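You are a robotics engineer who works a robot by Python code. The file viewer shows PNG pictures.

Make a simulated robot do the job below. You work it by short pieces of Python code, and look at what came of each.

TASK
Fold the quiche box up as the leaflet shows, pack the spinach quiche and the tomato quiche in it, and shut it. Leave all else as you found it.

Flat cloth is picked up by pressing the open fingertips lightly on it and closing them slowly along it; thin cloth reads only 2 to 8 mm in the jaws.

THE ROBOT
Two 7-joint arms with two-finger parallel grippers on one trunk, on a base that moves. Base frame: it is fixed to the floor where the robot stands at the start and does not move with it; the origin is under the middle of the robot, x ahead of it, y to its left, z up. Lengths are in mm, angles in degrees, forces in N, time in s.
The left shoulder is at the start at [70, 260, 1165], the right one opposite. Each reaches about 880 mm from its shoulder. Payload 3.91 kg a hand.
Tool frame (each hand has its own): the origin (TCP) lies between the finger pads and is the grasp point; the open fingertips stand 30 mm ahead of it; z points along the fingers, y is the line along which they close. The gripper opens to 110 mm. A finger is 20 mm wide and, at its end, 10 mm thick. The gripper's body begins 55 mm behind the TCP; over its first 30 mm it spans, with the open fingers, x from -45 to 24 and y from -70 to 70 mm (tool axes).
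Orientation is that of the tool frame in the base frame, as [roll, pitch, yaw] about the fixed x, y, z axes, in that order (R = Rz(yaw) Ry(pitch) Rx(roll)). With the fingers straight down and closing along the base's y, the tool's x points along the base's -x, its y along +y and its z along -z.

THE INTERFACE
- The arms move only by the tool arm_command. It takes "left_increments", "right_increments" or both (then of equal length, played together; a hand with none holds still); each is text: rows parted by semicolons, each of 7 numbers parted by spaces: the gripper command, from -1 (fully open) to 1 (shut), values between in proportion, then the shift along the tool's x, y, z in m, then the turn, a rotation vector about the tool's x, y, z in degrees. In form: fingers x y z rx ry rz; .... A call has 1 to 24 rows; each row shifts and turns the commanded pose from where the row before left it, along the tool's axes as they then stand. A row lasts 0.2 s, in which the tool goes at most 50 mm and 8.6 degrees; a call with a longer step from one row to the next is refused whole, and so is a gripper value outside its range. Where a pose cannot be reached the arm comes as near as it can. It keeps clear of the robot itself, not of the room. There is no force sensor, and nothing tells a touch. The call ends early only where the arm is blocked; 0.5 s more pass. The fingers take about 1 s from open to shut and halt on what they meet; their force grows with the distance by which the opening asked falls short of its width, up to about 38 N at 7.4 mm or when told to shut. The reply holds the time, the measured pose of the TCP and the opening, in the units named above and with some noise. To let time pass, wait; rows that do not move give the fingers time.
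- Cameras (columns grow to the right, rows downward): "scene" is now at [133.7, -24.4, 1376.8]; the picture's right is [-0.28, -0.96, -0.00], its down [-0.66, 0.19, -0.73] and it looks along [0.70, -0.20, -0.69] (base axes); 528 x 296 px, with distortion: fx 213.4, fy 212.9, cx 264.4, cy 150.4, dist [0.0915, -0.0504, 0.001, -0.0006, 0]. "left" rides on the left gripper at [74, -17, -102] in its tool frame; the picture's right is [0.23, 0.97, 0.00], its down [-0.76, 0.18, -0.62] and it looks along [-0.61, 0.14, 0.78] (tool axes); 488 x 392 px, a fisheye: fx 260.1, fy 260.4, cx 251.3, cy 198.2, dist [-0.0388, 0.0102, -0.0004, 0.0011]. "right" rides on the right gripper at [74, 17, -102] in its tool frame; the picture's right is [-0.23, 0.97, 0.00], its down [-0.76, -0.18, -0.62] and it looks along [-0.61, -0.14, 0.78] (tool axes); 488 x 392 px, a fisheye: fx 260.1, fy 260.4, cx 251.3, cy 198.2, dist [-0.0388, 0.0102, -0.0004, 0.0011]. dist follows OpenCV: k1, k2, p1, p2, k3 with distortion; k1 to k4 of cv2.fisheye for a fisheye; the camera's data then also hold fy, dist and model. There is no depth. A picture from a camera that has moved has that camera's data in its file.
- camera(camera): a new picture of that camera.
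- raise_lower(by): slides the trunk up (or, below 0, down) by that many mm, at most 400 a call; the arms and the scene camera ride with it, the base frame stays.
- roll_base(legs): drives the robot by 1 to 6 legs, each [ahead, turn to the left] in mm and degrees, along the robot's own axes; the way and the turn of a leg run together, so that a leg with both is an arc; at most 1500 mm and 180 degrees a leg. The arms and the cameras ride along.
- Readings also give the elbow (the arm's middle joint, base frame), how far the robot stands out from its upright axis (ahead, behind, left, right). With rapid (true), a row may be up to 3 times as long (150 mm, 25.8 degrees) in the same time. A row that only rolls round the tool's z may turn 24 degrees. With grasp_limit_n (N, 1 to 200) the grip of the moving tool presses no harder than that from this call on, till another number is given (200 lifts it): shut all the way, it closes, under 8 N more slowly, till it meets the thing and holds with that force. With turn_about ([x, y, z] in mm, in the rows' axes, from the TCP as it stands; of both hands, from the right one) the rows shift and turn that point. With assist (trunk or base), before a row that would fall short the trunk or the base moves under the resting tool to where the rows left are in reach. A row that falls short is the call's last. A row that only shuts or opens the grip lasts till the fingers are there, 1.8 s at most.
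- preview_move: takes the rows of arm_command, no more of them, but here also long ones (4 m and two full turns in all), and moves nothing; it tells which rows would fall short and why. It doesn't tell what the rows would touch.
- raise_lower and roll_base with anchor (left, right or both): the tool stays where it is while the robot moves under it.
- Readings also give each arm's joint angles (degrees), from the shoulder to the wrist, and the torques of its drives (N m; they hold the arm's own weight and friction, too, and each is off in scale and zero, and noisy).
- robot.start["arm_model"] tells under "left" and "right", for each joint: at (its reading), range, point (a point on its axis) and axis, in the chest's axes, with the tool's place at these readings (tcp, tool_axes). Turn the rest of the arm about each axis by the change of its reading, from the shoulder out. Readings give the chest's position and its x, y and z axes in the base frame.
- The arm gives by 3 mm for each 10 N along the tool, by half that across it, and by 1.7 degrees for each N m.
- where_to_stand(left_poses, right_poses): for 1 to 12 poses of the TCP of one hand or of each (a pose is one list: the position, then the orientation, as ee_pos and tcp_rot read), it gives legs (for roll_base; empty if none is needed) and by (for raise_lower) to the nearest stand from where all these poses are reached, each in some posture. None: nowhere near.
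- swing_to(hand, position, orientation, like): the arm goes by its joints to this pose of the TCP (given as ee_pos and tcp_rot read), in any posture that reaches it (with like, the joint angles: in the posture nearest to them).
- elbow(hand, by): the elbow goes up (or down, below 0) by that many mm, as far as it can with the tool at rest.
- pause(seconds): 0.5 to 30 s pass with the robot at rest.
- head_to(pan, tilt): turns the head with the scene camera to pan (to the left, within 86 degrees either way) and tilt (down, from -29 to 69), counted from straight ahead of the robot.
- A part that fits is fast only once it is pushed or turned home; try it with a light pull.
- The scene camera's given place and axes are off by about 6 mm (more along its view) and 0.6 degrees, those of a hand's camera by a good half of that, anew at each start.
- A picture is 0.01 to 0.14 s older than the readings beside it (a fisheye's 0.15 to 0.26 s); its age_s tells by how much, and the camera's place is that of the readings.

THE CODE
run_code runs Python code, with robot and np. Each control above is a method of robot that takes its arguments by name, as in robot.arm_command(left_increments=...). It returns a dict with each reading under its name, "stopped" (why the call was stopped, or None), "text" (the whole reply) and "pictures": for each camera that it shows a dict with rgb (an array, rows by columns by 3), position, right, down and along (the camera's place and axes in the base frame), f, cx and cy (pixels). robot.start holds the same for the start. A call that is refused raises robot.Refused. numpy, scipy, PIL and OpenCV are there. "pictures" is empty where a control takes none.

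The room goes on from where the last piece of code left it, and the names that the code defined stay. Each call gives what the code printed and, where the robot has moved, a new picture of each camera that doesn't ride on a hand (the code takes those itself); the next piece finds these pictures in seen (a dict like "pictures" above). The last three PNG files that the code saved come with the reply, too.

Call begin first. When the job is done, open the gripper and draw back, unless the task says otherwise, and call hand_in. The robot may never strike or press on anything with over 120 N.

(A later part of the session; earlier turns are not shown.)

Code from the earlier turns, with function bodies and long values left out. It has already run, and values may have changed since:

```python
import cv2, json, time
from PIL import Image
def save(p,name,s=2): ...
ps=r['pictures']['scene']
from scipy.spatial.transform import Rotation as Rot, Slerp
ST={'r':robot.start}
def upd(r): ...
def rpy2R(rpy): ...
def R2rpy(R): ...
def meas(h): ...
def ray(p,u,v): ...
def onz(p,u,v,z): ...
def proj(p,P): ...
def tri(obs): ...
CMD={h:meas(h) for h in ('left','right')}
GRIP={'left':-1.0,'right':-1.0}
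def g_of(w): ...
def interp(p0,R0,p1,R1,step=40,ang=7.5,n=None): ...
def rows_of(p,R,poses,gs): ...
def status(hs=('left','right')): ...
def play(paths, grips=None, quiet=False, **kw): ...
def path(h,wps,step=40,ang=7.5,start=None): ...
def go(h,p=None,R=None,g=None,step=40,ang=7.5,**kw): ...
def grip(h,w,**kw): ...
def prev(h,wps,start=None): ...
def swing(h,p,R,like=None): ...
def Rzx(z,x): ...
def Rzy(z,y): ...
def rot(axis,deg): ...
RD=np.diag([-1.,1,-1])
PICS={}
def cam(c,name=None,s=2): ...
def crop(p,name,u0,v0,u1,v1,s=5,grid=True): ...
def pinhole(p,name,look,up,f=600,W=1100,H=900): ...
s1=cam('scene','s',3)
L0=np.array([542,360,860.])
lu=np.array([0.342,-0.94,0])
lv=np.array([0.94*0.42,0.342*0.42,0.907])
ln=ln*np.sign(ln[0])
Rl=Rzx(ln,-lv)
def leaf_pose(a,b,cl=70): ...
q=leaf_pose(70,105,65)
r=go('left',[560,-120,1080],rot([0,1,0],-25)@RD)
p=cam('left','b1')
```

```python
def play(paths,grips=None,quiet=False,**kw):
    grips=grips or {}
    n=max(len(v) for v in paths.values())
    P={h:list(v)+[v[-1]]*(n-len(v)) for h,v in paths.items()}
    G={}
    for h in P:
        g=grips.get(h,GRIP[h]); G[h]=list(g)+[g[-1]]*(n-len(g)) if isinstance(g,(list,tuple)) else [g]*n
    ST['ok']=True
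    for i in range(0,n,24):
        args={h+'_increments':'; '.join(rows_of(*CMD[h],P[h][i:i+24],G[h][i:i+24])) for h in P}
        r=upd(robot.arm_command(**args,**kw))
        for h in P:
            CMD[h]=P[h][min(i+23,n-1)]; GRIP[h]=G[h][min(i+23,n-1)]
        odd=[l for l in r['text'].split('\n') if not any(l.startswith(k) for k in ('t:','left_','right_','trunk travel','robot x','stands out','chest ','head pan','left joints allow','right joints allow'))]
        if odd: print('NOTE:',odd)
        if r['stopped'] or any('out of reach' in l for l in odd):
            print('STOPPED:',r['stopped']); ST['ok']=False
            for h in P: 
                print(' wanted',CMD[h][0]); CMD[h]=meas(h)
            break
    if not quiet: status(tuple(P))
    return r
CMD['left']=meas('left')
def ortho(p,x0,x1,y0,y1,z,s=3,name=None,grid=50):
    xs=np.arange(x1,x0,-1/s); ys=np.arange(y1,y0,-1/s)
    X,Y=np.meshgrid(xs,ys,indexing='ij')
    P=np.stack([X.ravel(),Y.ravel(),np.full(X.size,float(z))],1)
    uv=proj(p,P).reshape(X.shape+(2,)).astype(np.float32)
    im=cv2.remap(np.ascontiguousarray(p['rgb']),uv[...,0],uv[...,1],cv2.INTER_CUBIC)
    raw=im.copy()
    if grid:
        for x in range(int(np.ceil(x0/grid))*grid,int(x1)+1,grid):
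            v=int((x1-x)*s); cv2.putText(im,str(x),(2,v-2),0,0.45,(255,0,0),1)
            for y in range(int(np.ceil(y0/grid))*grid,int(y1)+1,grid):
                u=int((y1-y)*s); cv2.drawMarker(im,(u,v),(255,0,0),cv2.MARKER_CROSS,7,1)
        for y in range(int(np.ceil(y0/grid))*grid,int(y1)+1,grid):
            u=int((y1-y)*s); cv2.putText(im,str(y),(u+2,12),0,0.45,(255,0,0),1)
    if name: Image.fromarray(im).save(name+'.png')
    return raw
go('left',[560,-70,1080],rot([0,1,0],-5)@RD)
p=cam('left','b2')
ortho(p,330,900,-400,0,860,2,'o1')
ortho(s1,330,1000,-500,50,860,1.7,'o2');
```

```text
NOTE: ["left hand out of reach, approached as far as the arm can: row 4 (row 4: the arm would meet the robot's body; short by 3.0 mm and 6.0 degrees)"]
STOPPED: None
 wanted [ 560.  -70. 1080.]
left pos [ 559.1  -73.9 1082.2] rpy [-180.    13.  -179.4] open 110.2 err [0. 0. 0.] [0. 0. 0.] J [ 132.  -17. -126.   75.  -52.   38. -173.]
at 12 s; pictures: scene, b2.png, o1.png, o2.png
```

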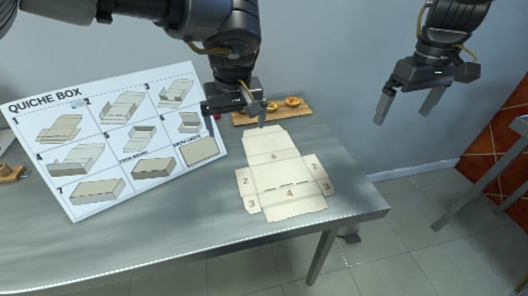

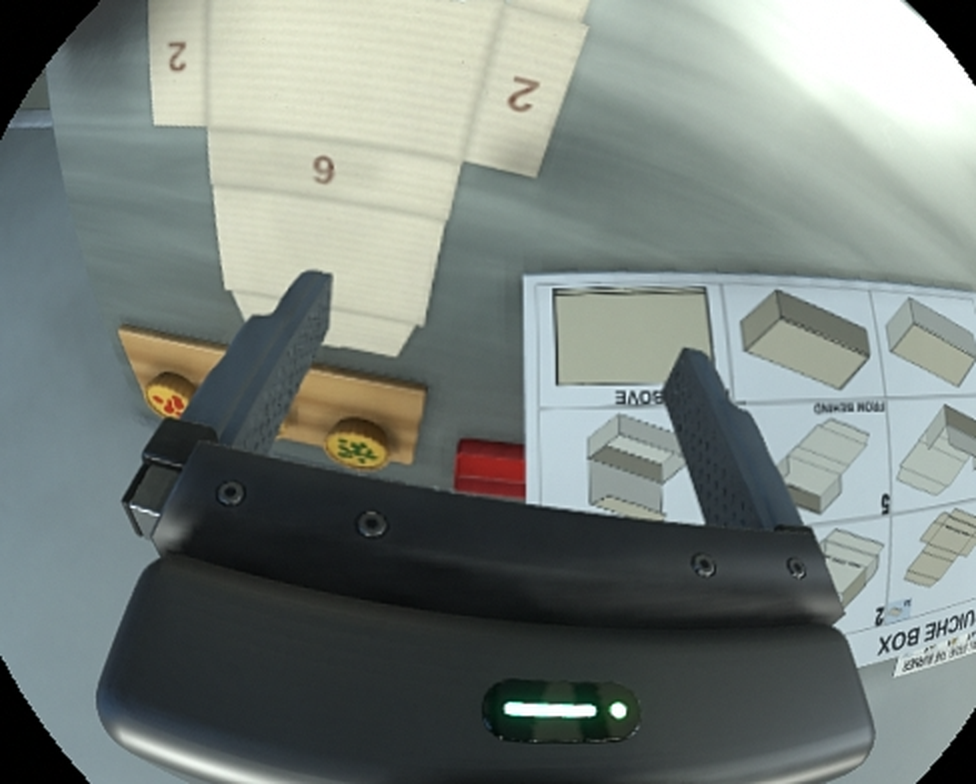

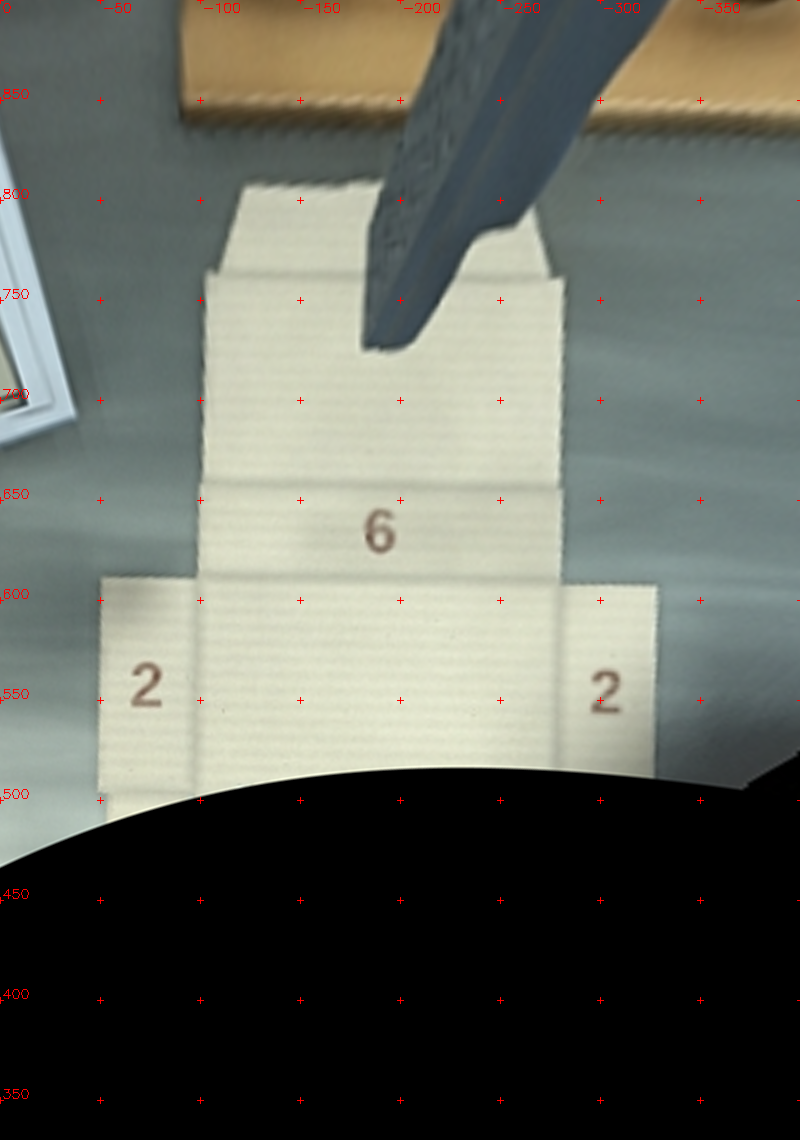

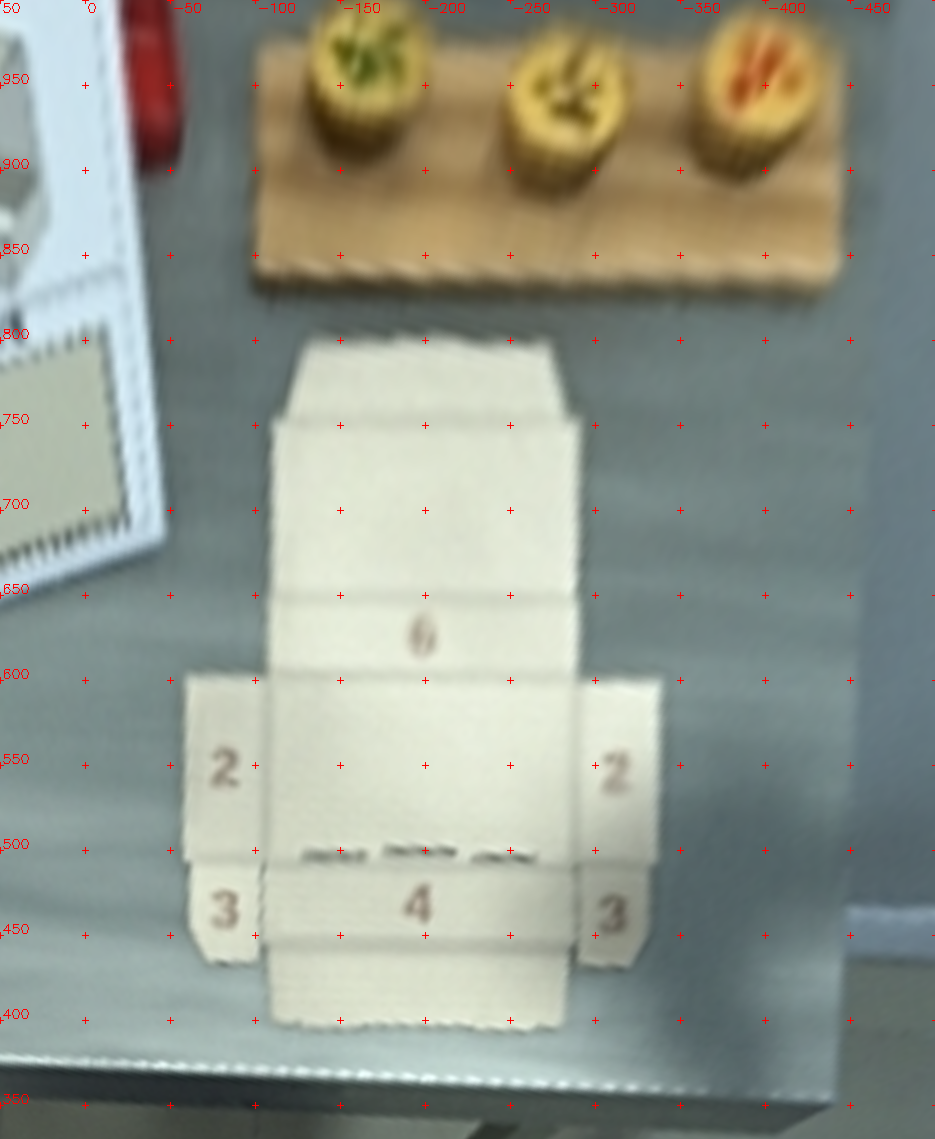

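```python
go('left',[480,150,1130],RD)
ims=[]
for pan,tilt in [(-80,40),(80,40),(0,69),(-80,69)]:
    r=upd(robot.head_to(pan=pan,tilt=tilt)); p=cam('scene'); ims.append(p['rgb'])
im=np.vstack([np.hstack(ims[:2]),np.hstack(ims[2:])])
Image.fromarray(im).resize((1584,888),Image.LANCZOS).save('look.png')
r=upd(robot.head_to(pan=-10,tilt=45))
```

```text
NOTE: ['left hand out of reach, approached as far as the arm can: row 7 (row 7: joint 3, 7 at its end (1 is at the shoulder); short by 12.0 mm and 1.0 degrees)']
STOPPED: None
 wanted [ 480.  150. 1130.]
left pos [ 482.2  138.2 1126.7] rpy [ 179.8    0.7 -179.7] open 110.2 err [0. 0. 0.] [0. 0. 0.] J [ 152.    5. -146.  108.  -30.   46. -173.]
at 24 s; pictures: scene, look.png
```

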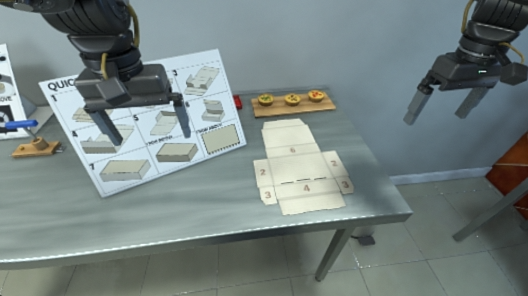

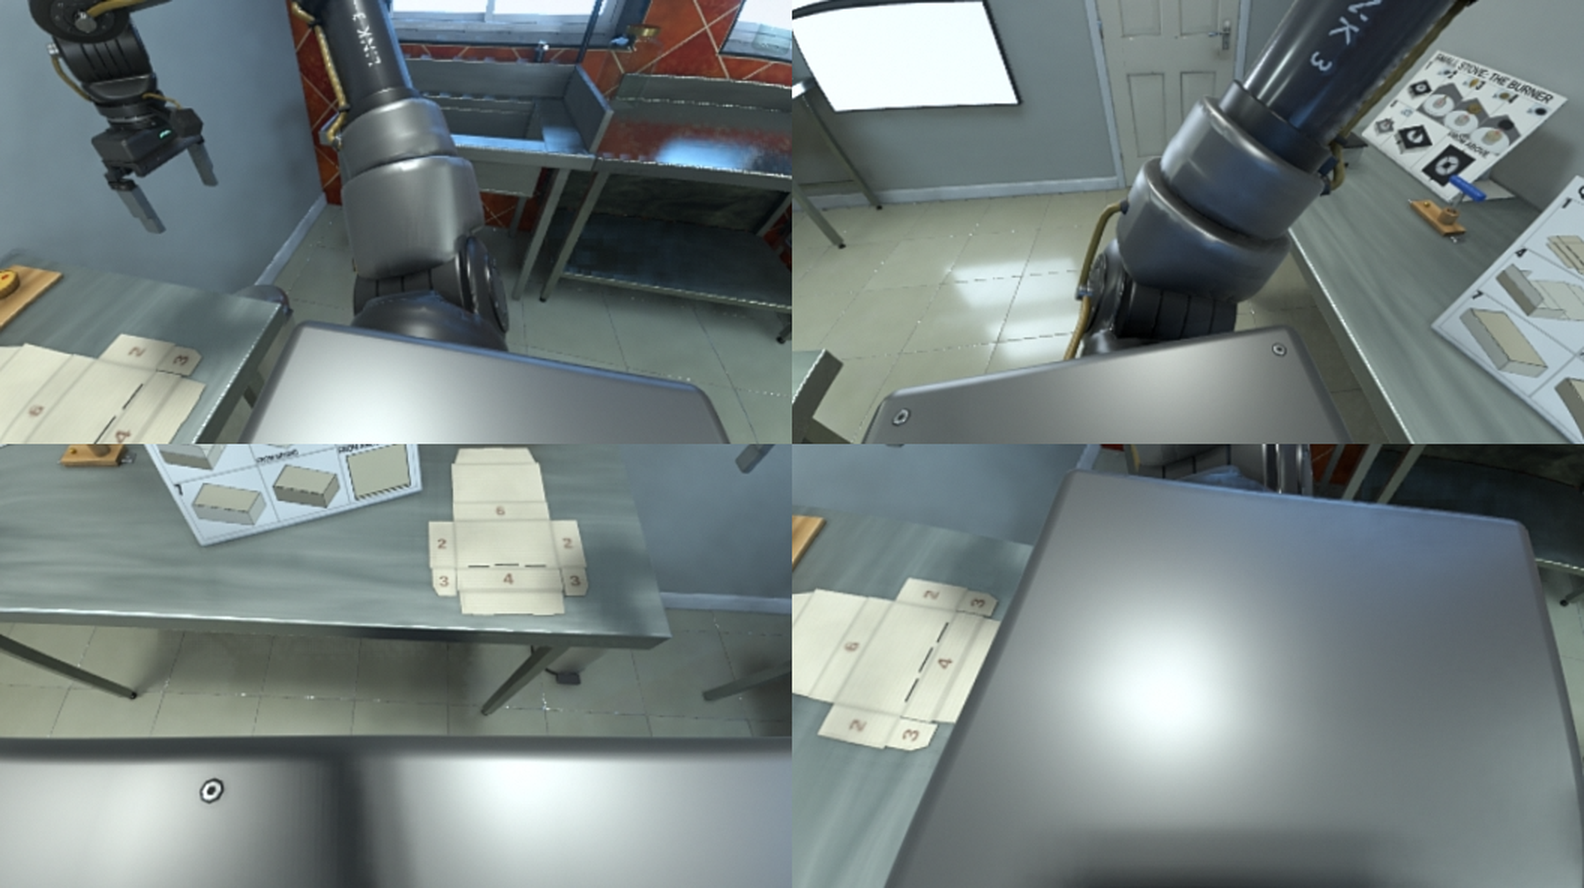

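```python
AM=robot.start['arm_model']
def chest():
    r=ST['r']; return np.array(r['chest position'],float), np.array(r['chest axes'],float).T
def _rod(a,t):
    K=np.array([[0,-a[2],a[1]],[a[2],0,-a[0]],[-a[1],a[0],0]]); return np.eye(3)+np.sin(t)*K+(1-np.cos(t))*K@K
AMn={h:dict(at=np.array(AM[h]['at']),rng=np.array(AM[h]['range']),pt=np.array(AM[h]['point']),ax=np.array([np.array(a)/np.linalg.norm(a) for a in AM[h]['axis']]),tcp=np.array(AM[h]['tcp']),R=Rot.from_matrix(np.array(AM[h]['tool_axes']).T).as_matrix()) for h in AM}
def fk(h,q,ch=None):
    m=AMn[h]; R=np.eye(3); t=np.zeros(3); pts=[];axs=[]
    for i in range(7):
        pts.append(R@m['pt'][i]+t); axs.append(R@m['ax'][i])
        Ri=_rod(m['ax'][i],np.radians(q[i]-m['at'][i])); ti=m['pt'][i]-Ri@m['pt'][i]
        t=R@ti+t; R=R@Ri
    cp,cR=ch or chest()
    return cR@(R@m['tcp']+t)+cp, cR@R@m['R'], np.array(pts)@cR.T+cp, np.array(axs)@cR.T
def ik(h,p,R,q0,ch=None,it=120,center=0.3):
    m=AMn[h]; q=np.array(q0,float); lo,hi=m['rng'].T; mid=(lo+hi)/2; half=(hi-lo)/2
    for k in range(it):
        P,Q,pts,axs=fk(h,q,ch)
        e=np.r_[(p-P)/300,Rot.from_matrix(R@Q.T).as_rotvec()]
        J=np.vstack([np.cross(axs,P-pts).T/300,axs.T])
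        Ji=J.T@np.linalg.inv(J@J.T+1e-4*np.eye(6))
        u=(q-mid)/half
        c=center if k<it-10 else 0
        dq=Ji@e-(np.eye(7)-Ji@J)@(c*np.sign(u)*np.abs(u)**5*100/half)
        n=np.abs(dq).max()
        if n>0.3: dq*=0.3/n
        q=np.clip(q+np.degrees(dq),lo+1,hi-1)
        if n<2e-4: break
    P,Q,pts,_=fk(h,q,ch)
    err=np.linalg.norm(p-P)+5*np.degrees(np.linalg.norm(Rot.from_matrix(R@Q.T).as_rotvec()))
    return q,err,np.minimum(q-lo,hi-q).min(),pts[3]
def ikall(h,p,R,ch=None,N=25,seed=0):
    rs=np.random.RandomState(seed); lo,hi=AMn[h]['rng'].T; out=[]
    for i in range(N):
        q,e,mg,el=ik(h,np.array(p,float),R,rs.uniform(lo,hi),ch)
        if e<2 and not any(np.abs(q-o[0]).max()<15 for o in out): out.append((q,mg,el))
    return sorted(out,key=lambda o:-o[1])
for h in ('left','right'):
    print(fk(h,ST['r'][h+'_joint angles'])[0],meas(h)[0])
t0=time.time()
for nm,R in [('down cam near',RD),('cam left',rot([0,0,1],-90)@RD),('cam right',rot([0,0,1],90)@RD),('cam far',rot([0,0,1],180)@RD)]:
  for dz in (0,150):
    ch=(np.array([0,0,1164.+dz]),np.eye(3))
    print(nm,dz)
    for o in ikall('left',[520,60,890],R,ch,N=14)[:3]: print('   ',o[0].round(0),round(o[1]),o[2].round(0))
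print(time.time()-t0)
```

```text
[ 483.1  139.3 1126.4] [ 482.2  137.9 1126.6]
[ 456.2 -438.1 1112.8] [ 456.7 -439.  1112.8]
down cam near 0
down cam near 150
    [  27.   -6.  -33.   86.   24. -114.   10.] 1 [263. 201. 992.]
cam left 0
    [ 106.    5. -118.   93.  -62.   14.   88.] 22 [ 439.  263. 1252.]
cam left 150
    [  84.    4. -116.   79.  -64.   -1.   77.] 20 [ 446.  256. 1261.]
    [  27.   -7.  -32.   86.   22. -113.  -79.] 2 [261. 200. 992.]
cam right 0
    [ 106.    4. -119.   93.  -62.   14.  -91.] 22 [ 439.  263. 1254.]
cam right 150
    [  85.    3. -116.   79.  -63.   -1. -103.] 21 [ 446.  255. 1264.]
    [  28.   -6.  -35.   85.   28. -114.   98.] 1 [266. 204. 994.]
cam far 0
    [ 106.    5. -118.   93.  -62.   14.   -2.] 22 [ 439.  263. 1253.]
cam far 150
    [  84.    4. -116.   79.  -63.   -1.  -13.] 21 [ 446.  256. 1262.]
    [  24.  -13.  -15.   86.  -15. -113. -148.] 2 [244. 166. 990.]
2.233999490737915
at 24 s; pictures: none, as the robot has not moved
```

```python
print('sink leg',onz(ps,1300/3,685/3,0),'sink corner',onz(ps,1540/3,360/3,900),onz(ps,1540/3,360/3,860))
print('table leg',onz(ps,930/3,852/3,0), 'bin pedal',onz(ps,1060/3,715/3,20))
r=upd(robot.head_to(pan=-80,tilt=40)); p=cam('scene')
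print('legs',onz(p,518/1.5,297/1.5,0),onz(p,543/1.5,300/1.5,0),'front',onz(p,600/1.5,160/1.5,870),onz(p,780/1.5,165/1.5,870))
r=upd(robot.head_to(pan=86,tilt=45)); p=cam('scene','s',2)
r=upd(robot.head_to(pan=-86,tilt=35)); p2=cam('scene','s2',2)
r=upd(robot.head_to(pan=0,tilt=50))
```

```text
sink leg [  507.5 -1292.      0. ] sink corner [  522.6 -1097.    900. ] [  555.2 -1187.    860. ]
table leg [ 426.8 -372.6    0. ] bin pedal [ 578.2 -739.7   20. ]
legs [ -377.6 -1242.      0. ] [ -500.4 -1246.3     0. ] front [ -408.4 -1117.5   870. ] [ -950.7 -1182.8   870. ]
at 33 s; pictures: scene, s.png, s2.png
```

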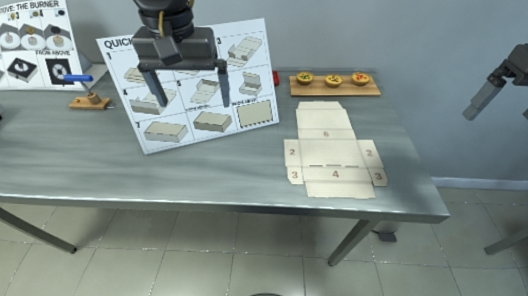

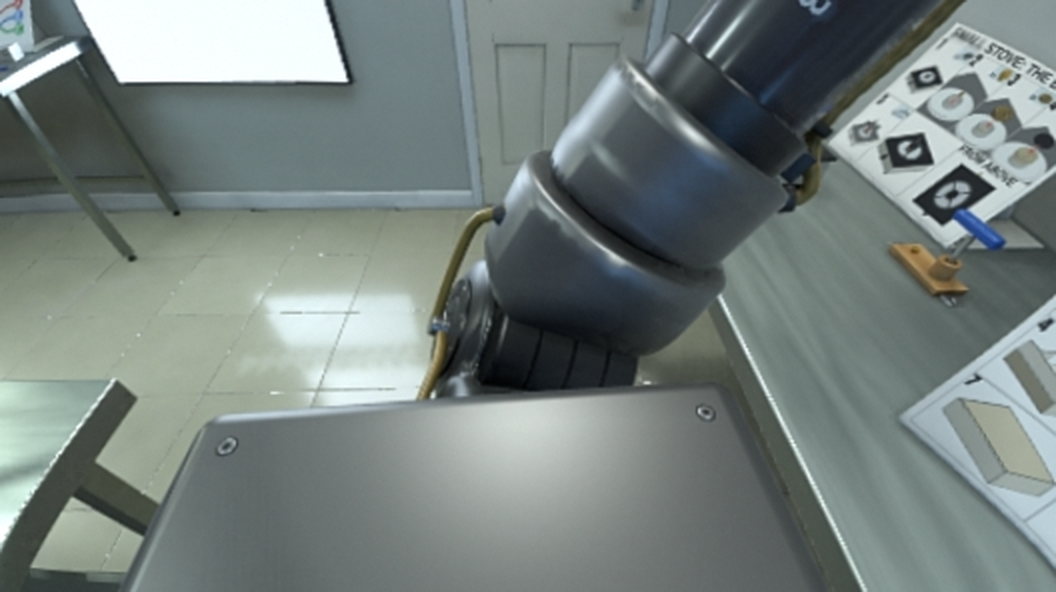

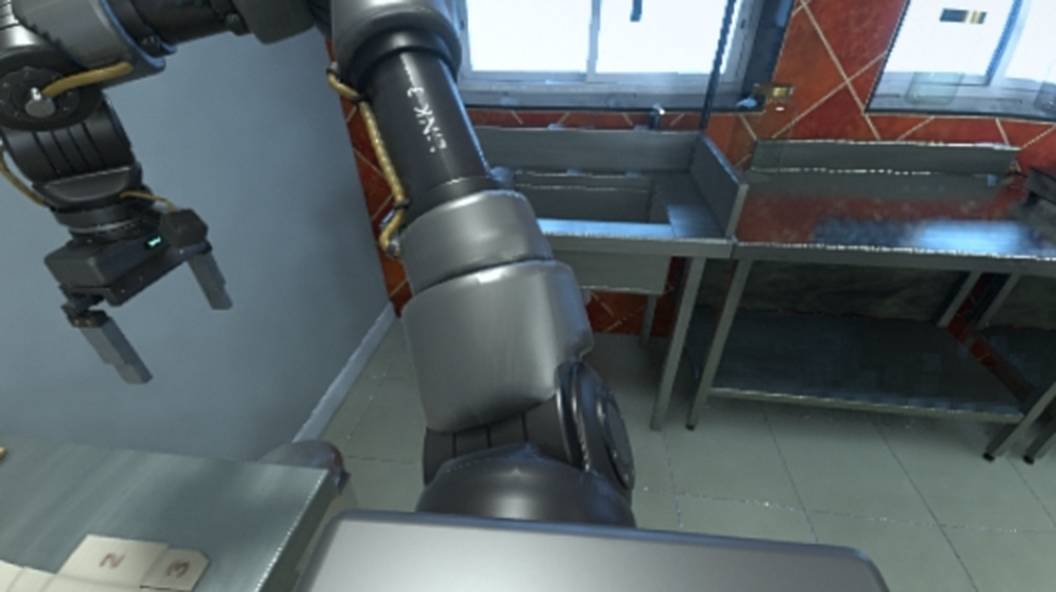

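```python
print('back table',onz(p,58,190,860),onz(p,0,262,860))
for nm,R in [('down cam near',RD),('cam left',rot([0,0,1],-90)@RD),('cam right',rot([0,0,1],90)@RD),('cam far',rot([0,0,1],180)@RD)]:
  for dz in (0,):
    ch=(np.array([0,0,1164.+dz]),np.eye(3))
    print(nm,dz)
    for o in ikall('right',[520,-60,890],R,ch,N=14)[:3]: print('   ',o[0].round(0),round(o[1]),o[2].round(0))
for o in ikall('right',[470,-180,1100],rot([0,0,1],90)@RD,N=25)[:4]: print('R   ',o[0].round(0),round(o[1]),o[2].round(0))
for o in ikall('left',[470,180,1100],rot([0,0,1],-90)@RD,N=25)[:4]: print('L   ',o[0].round(0),round(o[1]),o[2].round(0))
```

```text
back table [-490.1  485.5  860. ] [-520.9  290.1  860. ]
down cam near 0
cam left 0
    [ 106.    5. -119.   94.  -62.   14.  -91.] 22 [ 439. -263. 1254.]
cam right 0
    [ 106.    5. -118.   93.  -62.   14.   88.] 22 [ 439. -263. 1252.]
cam far 0
    [ 106.    5. -118.   94.  -62.   14.   -2.] 22 [ 439. -263. 1253.]
R    [ 136.   23. -120.  112.  -65.   36.   86.] 19 [ 329. -381. 1414.]
L    [ 136.   23. -120.  112.  -65.   36.   86.] 19 [ 329.  382. 1414.]
at 33 s; pictures: none, as the robot has not moved
```

```python
RLo=rot([0,0,1],-90)@RD   # camera toward +y
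RRo=rot([0,0,1],90)@RD    # camera toward -y
print(RLo[:,0],RRo[:,0])
CMD['right']=meas('right');CMD['left']=meas('left')
r=swing('right',[450,-200,1130],RRo,like=[136,23,-120,112,-65,36,86])
r=swing('left',[440,160,1150],RLo,like=[136,23,-120,112,-65,36,86])
print(r['text'])
```

```text
[-0.  1.  0.] [-0. -1.  0.]
right pos [ 449.7 -200.6 1129.5] rpy [179.9  -0.1 -90. ] open 110.2 err [-0.3 -0.6 -0.5] [-0.1  0.1 -0. ] J [ 142.   26. -120.  115.  -67.   40.   85.]
left pos [ 440.5  159.7 1151. ] rpy [179.9   0.1  90. ] open 110.2 err [ 0.5 -0.3  1. ] [-0.1 -0.1  0. ] J [ 143.   21. -117.  114.  -65.   43.   90.]
t: 44.9
left_ee_pos: [440.5, 159.7, 1151.0]
left_tcp_rot: [179.9, 0.1, 90.0]
left_opening: 110.2
left_joint angles: [143.4, 21.0, -117.1, 113.5, -64.7, 43.0, 90.2]
left_joint torques: [15.49, -1.28, 5.94, -5.31, 0.22, -0.32, 0.15]
left_elbow: [297.9, 372.3, 1447.1]
right_ee_pos: [449.7, -200.3, 1129.4]
right_tcp_rot: [179.9, -0.1, -90.0]
right_opening: 110.2
right_joint angles: [141.6, 25.8, -119.8, 114.9, -66.6, 39.5, 85.1]
right_joint torques: [13.83, -2.39, 3.81, -3.01, -0.18, 0.16, 0.09]
right_elbow: [300.6, -400.2, 1431.0]
trunk travel left (down, up): [-675.0, 265.0]
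robot x, y, heading: [-1.3, -1.2, -0.3]
stands out: [520.0, 284.0, 442.0, 476.0]
chest position: [0.3, 0.6, 1164.3]
chest axes: [[1.0, 0.0, -0.0002], [0.0, 1.0, 0.0], [0.0002, 0.0, 1.0]]
head pan, tilt: [0.0, 50.1]
at 45 s; pictures: scene
```

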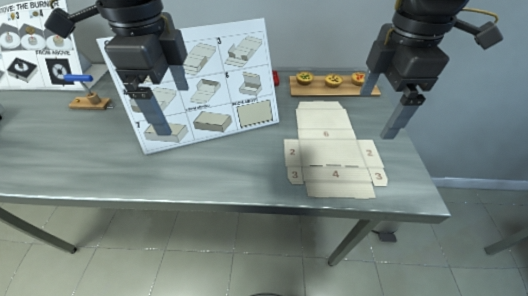

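```python
r=upd(robot.roll_base(legs=[[0,-90],[190,0],[0,89]])); print(r['text'])
CMD['right']=meas('right');CMD['left']=meas('left')
```

```text
t: 54.3
left_ee_pos: [445.3, -67.0, 1149.3]
left_tcp_rot: [-179.9, 0.2, 85.6]
left_opening: 110.2
left_joint angles: [143.3, 21.2, -116.9, 113.6, -64.9, 42.9, 90.1]
left_joint torques: [15.36, -1.13, 6.24, -5.6, 0.09, -0.12, 0.16]
left_elbow: [322.6, 153.0, 1449.7]
right_ee_pos: [428.7, -426.1, 1129.9]
right_tcp_rot: [179.9, 0.0, -94.2]
right_opening: 110.2
right_joint angles: [141.5, 25.8, -119.6, 115.0, -66.7, 39.5, 85.2]
right_joint torques: [13.39, -2.13, 3.67, -3.16, -0.23, 0.11, 0.05]
right_elbow: [265.6, -614.7, 1431.3]
trunk travel left (down, up): [-675.0, 265.0]
robot x, y, heading: [-6.8, -194.6, -4.4]
stands out: [520.0, 284.0, 443.0, 476.0]
chest position: [-4.4, -193.9, 1165.4]
chest axes: [[0.9973, -0.073, -0.0001], [0.073, 0.9973, 0.0005], [0.0, -0.0005, 1.0]]
head pan, tilt: [0.0, 50.1]
at 54 s; pictures: scene
```

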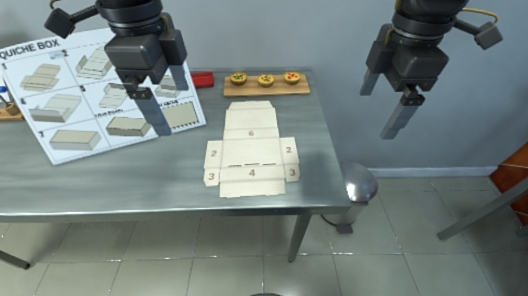

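```python
go('left',[500,-180,1030],RLo)
p=cam('left','c1')
go('left',[500,-120,960],RLo)
p=cam('left','c2')
go('left',[500,-90,940],rot([1,0,0],-25)@RLo)
p=cam('left','c3')
```

```text
left pos [ 499.7 -179.9 1030.5] rpy [-179.8   -0.1   89.9] open 110.2 err [-0.3  0.1  0.5] [ 0.1  0.2 -0.1] J [ 125.    4. -119.   98.  -60.   32.   98.]
left pos [ 498.5 -115.9  962. ] rpy [-179.9   -0.1   89.8] open 110.2 err [-1.5  4.1  2. ] [ 0.1  0.1 -0.2] J [ 120.   11. -124.  107.  -56.   20.   97.]
left pos [500.7 -89.2 940.5] rpy [179.7  24.8  89.9] open 110.2 err [0.7 0.8 0.5] [ 0.2 -0.3  0. ] J [ 112.   33. -122.  114.  -40.   11.   86.]
at 58 s; pictures: scene, c1.png, c2.png, c3.png
```

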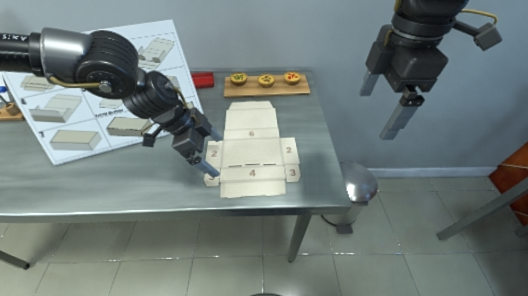

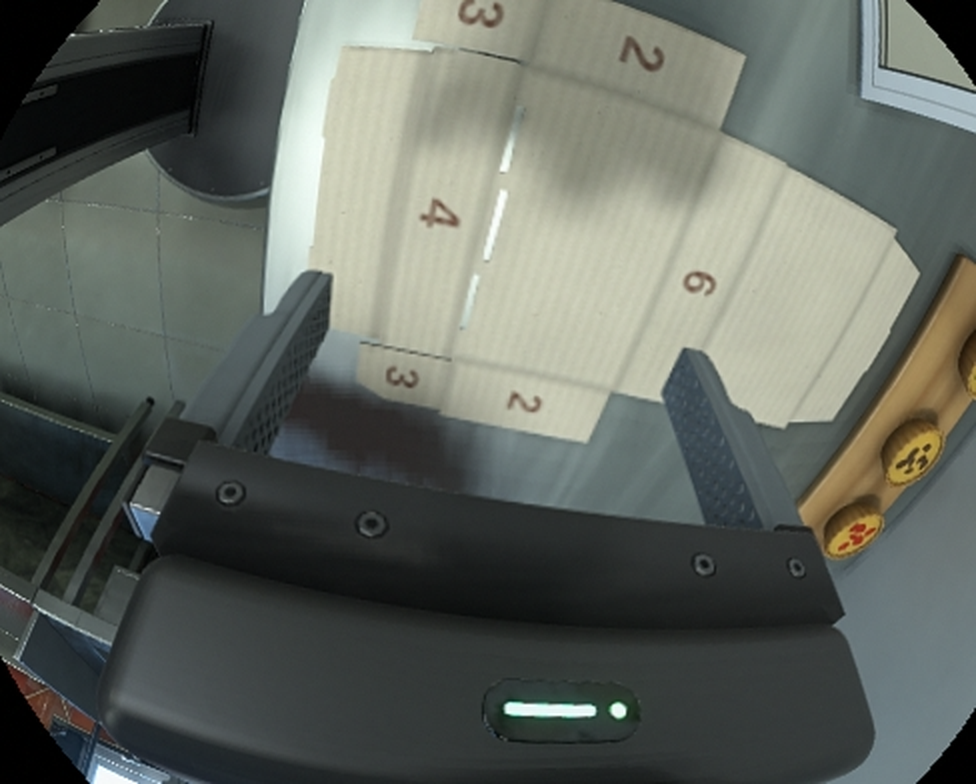

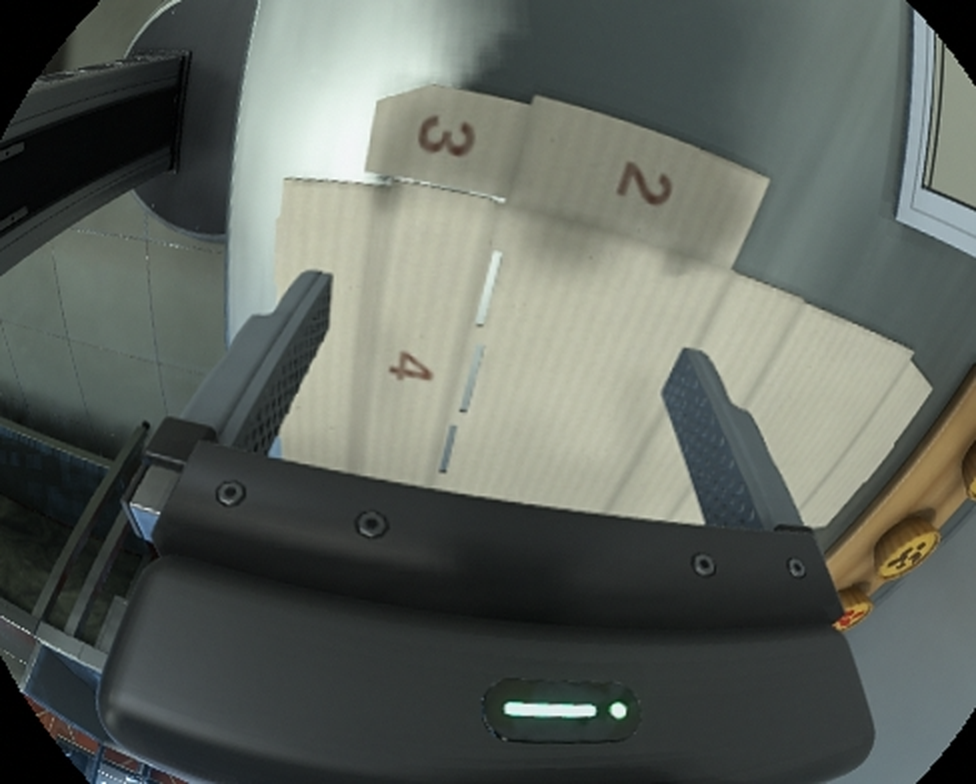

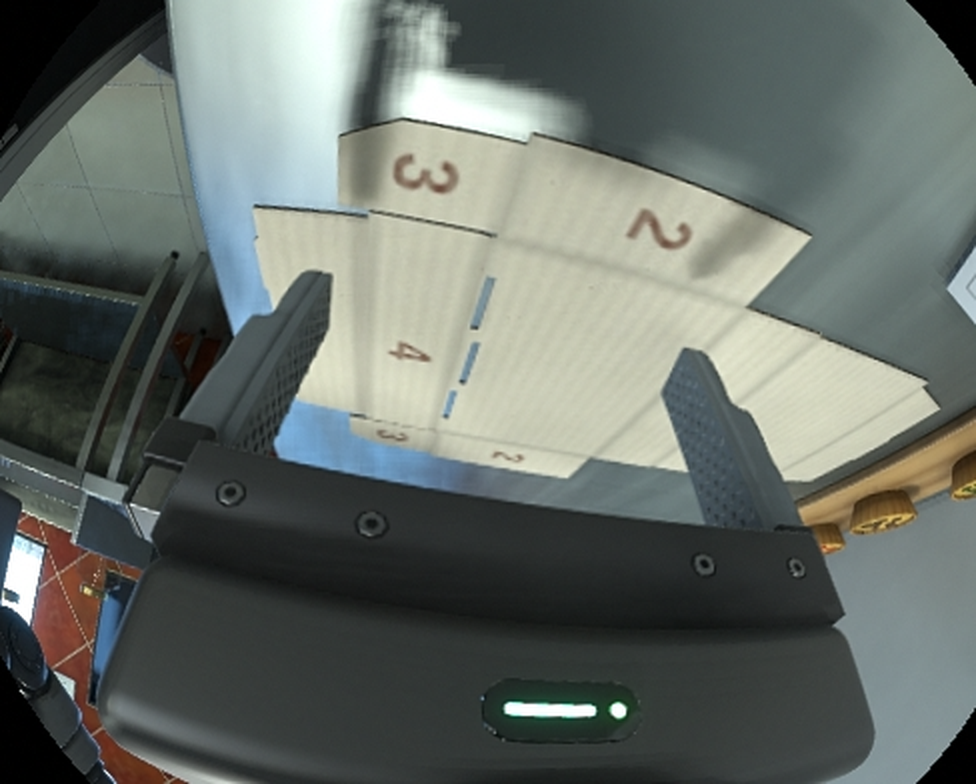

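```python
def T2(*obs): return tri([(PICS[n],(u-.5)/2,(v-.5)/2) for n,u,v in obs])
print(T2(('c1',746,56),('c2',769,180),('c3',811,236)))
print(T2(('c1',721,130),('c2',733,270),('c3',748,307)))
print(T2(('c1',521,61),('c2',505,201),('c3',495,235)))
print(T2(('c1',343,46),('c2',285,178),('c3',255,207)))
print(T2(('c1',588,442),('c3',570,477)))
print(T2(('c1',896,231),('c2',914,351),('c3',927,380)))
print(T2(('c1',746,56),('b2',537,176),('b1',574,92)))
print(T2(('c1',588,442),('b2',154,125),('b1',153,38)))
ortho(PICS['c1'],380,660,-350,-40,862,4,'o1',grid=20);
ortho(PICS['c2'],380,660,-250,-40,862,4,'o2',grid=20);
```

```text
(array([597.5, -61.5, 875.1]), [3.1, 4.4, 2.1])
(array([ 598. , -105.4,  875.3]), [3.5, 5.0, 2.5])
(array([ 494.7, -102.7,  875.8]), [4.6, 4.9, 2.4])
(array([ 407.2, -108.6,  873.7]), [3.8, 5.5, 2.3])
(array([ 595.4, -326.7,  877.3]), [2.0, 2.0])
(array([ 743. , -111.9,  872.7]), [3.9, 6.3, 2.8])
(array([580.5, -62.7, 917.5]), [8.3, 5.2, 3.4])
(array([ 566.2, -266.9,  940.6]), [4.0, 3.7, 3.2])
at 58 s; pictures: o1.png, o2.png
```

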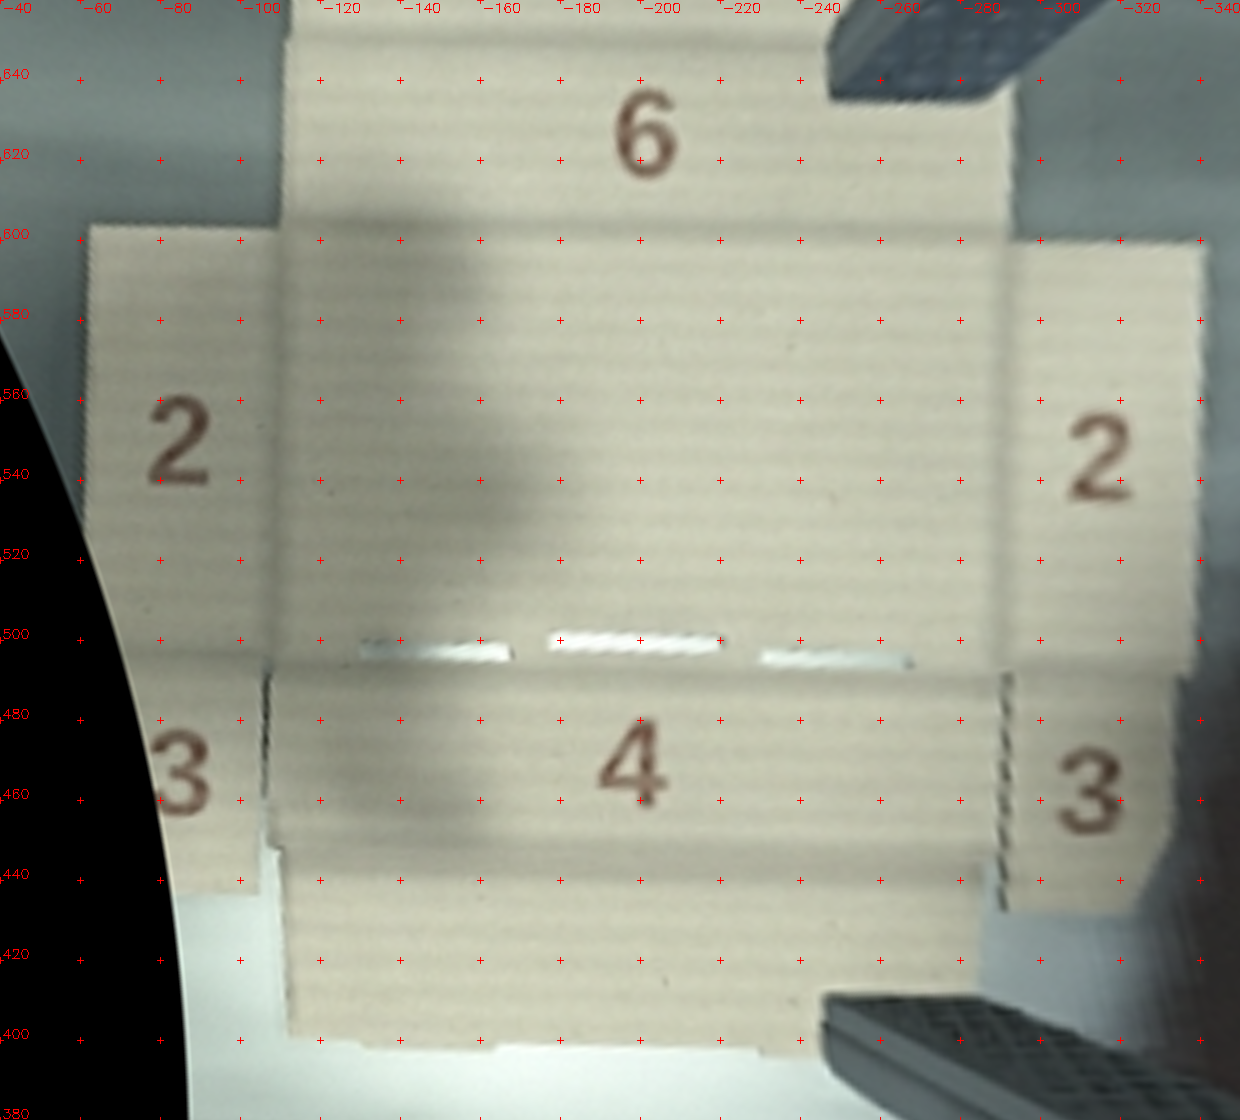

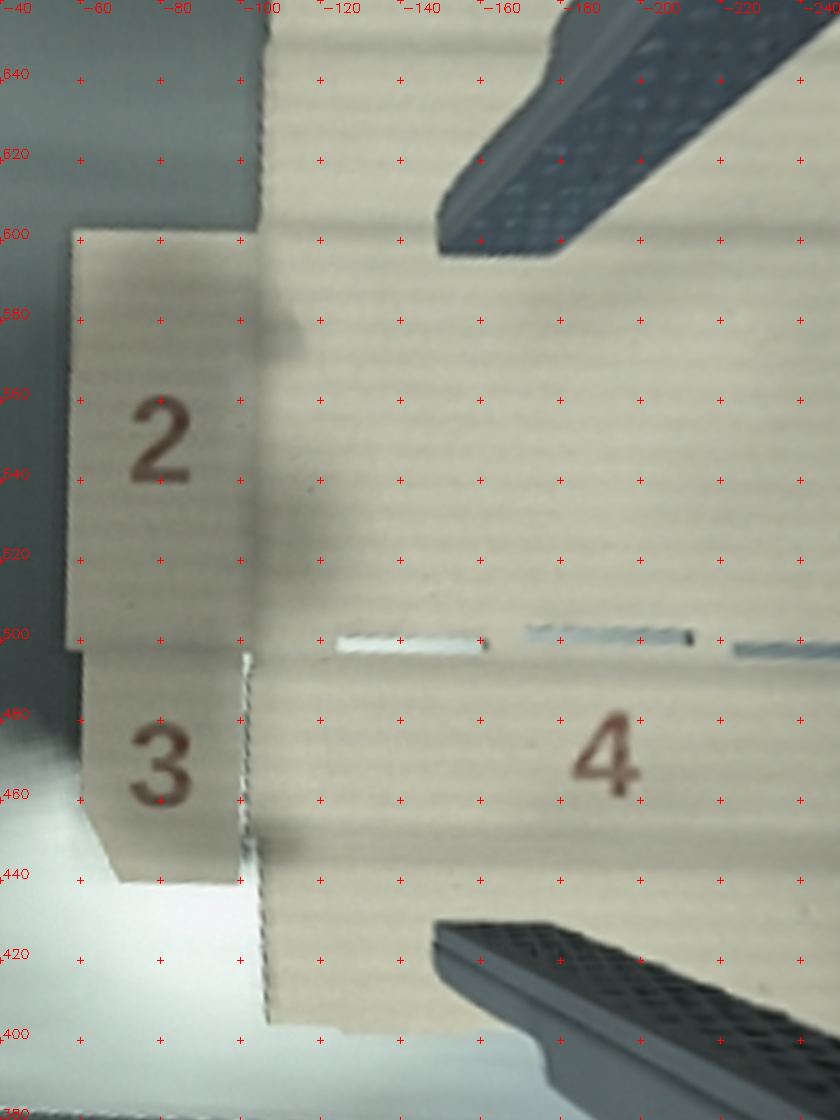

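```python
def settle(t=0.5): return upd(robot.pause(seconds=t))
def cam(c,name=None,s=2,st=True):
    if st: settle()
    p=robot.camera(camera=c)['pictures'][c]
    if c!='scene': p['tool']=meas(c); p['open']=ST['r'][c+'_opening']
    p['cam']=c
    if name: PICS[name]=p; save(p,name+'.png',s)
    return p
p=PICS['c3']; 
def probe(h,d,maxd,step=1.5,thr=1.5):
    d=np.array(d,float); p0,R=CMD[h]; settle(); e0=(p0-meas(h)[0])@d; log=[]
    s=0
    while s<maxd:
        s+=step; go(h,p0+d*s,R,quiet=True); settle()
        e=(CMD[h][0]-meas(h)[0])@d-e0; log.append((round(s,1),round(float(meas(h)[0]@d),1),round(float(e),1)))
        if e>thr: break
    print(log); return meas(h)[0]
go('left',[470,10,925],RLo,g=1); grip('left',None)
cam('left','l')
pz=probe('left',[0,0,-1],42,2,1.8); print(pz, ST['r']['left_joint torques'])
```

```text
left pos [471.2  11.6 927.5] rpy [-180.    -0.2   90.2] open 0.0 err [1.2 1.6 2.5] [0.2 0.  0.2] J [ 118.   30. -128.  120.  -59.   10.   89.]
left pos [471.   12.1 927.2] rpy [-180.    -0.2   90.2] open 0.0 err [1.  2.1 2.2] [0.2 0.  0.2] J [ 118.   30. -128.  121.  -59.   10.   89.]
[(2, -924.0, -1.2), (4, -922.3, -0.9), (6, -922.0, 0.8), (8, -917.1, -2.1), (10, -916.1, -1.1), (12, -912.5, -2.7), (14, -911.1, -2.1), (16, -909.9, -1.3), (18, -908.4, -0.8), (20, -906.1, -1.1), (22, -904.6, -0.6), (24, -902.8, -0.4), (26, -900.1, -1.1), (28, -900.1, 0.9), (30, -900.1, 2.9)]
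[471.2  10.2 900.1] [15.24, -1.97, 5.21, -1.21, 0.55, -0.21, 0.18]
at 76 s; pictures: scene, l.png
```

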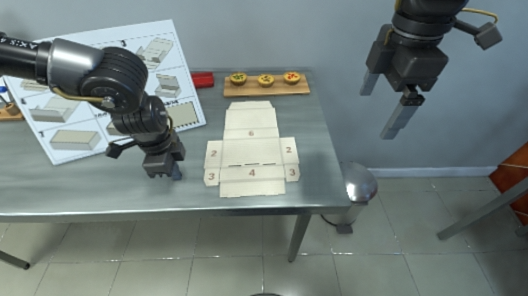

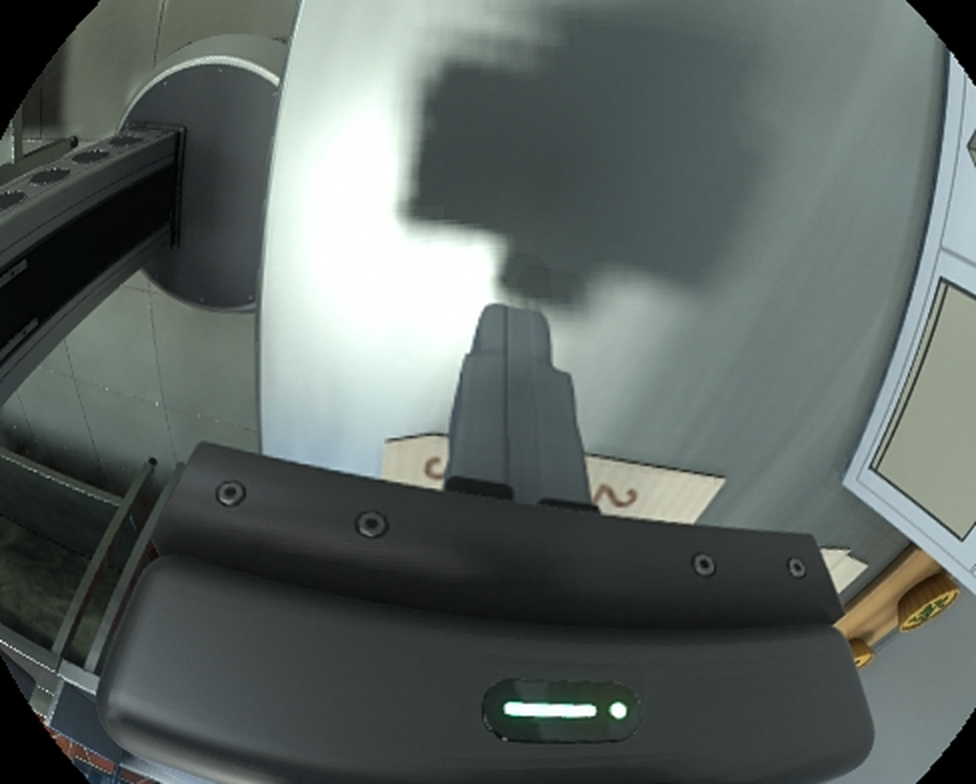

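```python
ZT=870.0
go('left',[470,10,990],g=-1)
Z=[0,0,1]
views=[([540,-170,1040],RLo),([520,-120,960],RLo),([480,-170,1010],rot(Z,-50)@RLo),([500,-170,1030],rot(Z,50)@RLo),([600,-150,1000],rot(Z,30)@rot([1,0,0],-15)@RLo)]
for i,(q,R) in enumerate(views):
    go('left',q,R); p=cam('left'); PICS['L%d'%i]=p
go('left',[470,60,1050],RLo)
im=np.vstack([np.hstack([PICS['L%d'%i]['rgb'] for i in range(3)]),np.hstack([PICS['L%d'%i]['rgb'] for i in (3,4,4)])]); Image.fromarray(im).save('a.png')
views=[([540,-220,1040],RRo),([520,-270,960],RRo),([480,-220,1010],rot(Z,50)@RRo),([500,-220,1030],rot(Z,-50)@RRo),([600,-240,1000],rot(Z,-30)@rot([1,0,0],15)@RRo)]
for i,(q,R) in enumerate(views):
    go('right',q,R); p=cam('right'); PICS['R%d'%i]=p
go('right',[470,-440,1050],RRo)
im=np.vstack([np.hstack([PICS['R%d'%i]['rgb'] for i in range(3)]),np.hstack([PICS['R%d'%i]['rgb'] for i in (3,4,4)])]); Image.fromarray(im).save('b.png')
ortho(PICS['L0'],380,820,-350,-40,871.5,3,'o1',grid=20);
```

```text
left pos [470.5  10.7 991.7] rpy [-179.8    0.1   90.1] open 110.1 err [0.5 0.7 1.7] [-0.1  0.2  0.1] J [ 124.   33. -122.  121.  -65.   18.   89.]
left pos [ 539.5 -169.4 1039.8] rpy [180.   -0.2  90.3] open 110.1 err [-0.5  0.6 -0.2] [0.2 0.  0.3] J [ 123.    4. -118.   88.  -66.   33.   88.]
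left pos [ 521.1 -116.7  960. ] rpy [179.9   0.1  90.2] open 110.1 err [1.1 3.3 0. ] [-0.1 -0.1  0.2] J [ 116.   12. -120.  101.  -62.   20.   92.]
left pos [ 480.  -168.4 1011.1] rpy [-179.8   -0.2   39.9] open 110.1 err [0.  1.6 1.1] [ 0.3 -0.  -0.1] J [ 124.    6. -119.  105.  -57.   27.   52.]
left pos [ 500.3 -169.  1030.6] rpy [180.   -0.1 140.2] open 110.1 err [0.3 1.  0.6] [0.1 0.1 0.2] J [ 119.    8. -109.   98.  -71.   27.  144.]
left pos [ 599.9 -149.4 1000.9] rpy [179.9  15.  119.9] open 110.1 err [-0.1  0.6  0.9] [ 0.  -0.1 -0.1] J [ 114.   15. -115.   89.  -57.   19.  112.]
left pos [ 469.    61.9 1051.4] rpy [-180.    -0.3   89.9] open 110.1 err [-1.   1.9  1.4] [ 0.3 -0.  -0.1] J [ 134.   39. -124.  120.  -70.   26.   80.]
right pos [ 542.1 -218.9 1039.7] rpy [179.8  -0.1 -90. ] open 110.2 err [ 2.1  1.1 -0.3] [-0.1  0.2 -0. ] J [ 124.   -9. -122.   77.  -60.   41.   82.]
right pos [ 520.5 -270.8  959.4] rpy [179.8  -0.1 -90. ] open 110.2 err [ 0.5 -0.8 -0.6] [-0.1  0.2 -0. ] J [ 116.    0. -122.   91.  -58.   26.   87.]
right pos [ 481.7 -219.6 1009.7] rpy [179.9  -0.3 -40. ] open 110.2 err [ 1.7  0.4 -0.3] [-0.3 -0.2 -0. ] J [ 127.   -6. -123.   96.  -50.   33.   48.]
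right pos [ 500.4 -219.3 1028.8] rpy [-180.    -0.1 -140.2] open 110.2 err [ 0.4  0.7 -1.2] [-0.1  0.1 -0.2] J [ 119.   -4. -110.   87.  -70.   30.  137.]
right pos [ 601.  -241.5  999.4] rpy [ 179.9   15.  -120.1] open 110.2 err [ 1.  -1.5 -0.6] [ 0.   0.1 -0.1] J [ 113.    3. -117.   77.  -54.   25.  107.]
right pos [ 472.9 -441.5 1047.9] rpy [-179.9    0.   -89.9] open 110.2 err [ 2.9 -1.5 -2.1] [ 0.  -0.1  0.1] J [ 132.   25. -126.  111.  -62.   29.   77.]
at 107 s; pictures: scene, a.png, b.png, o1.png
```

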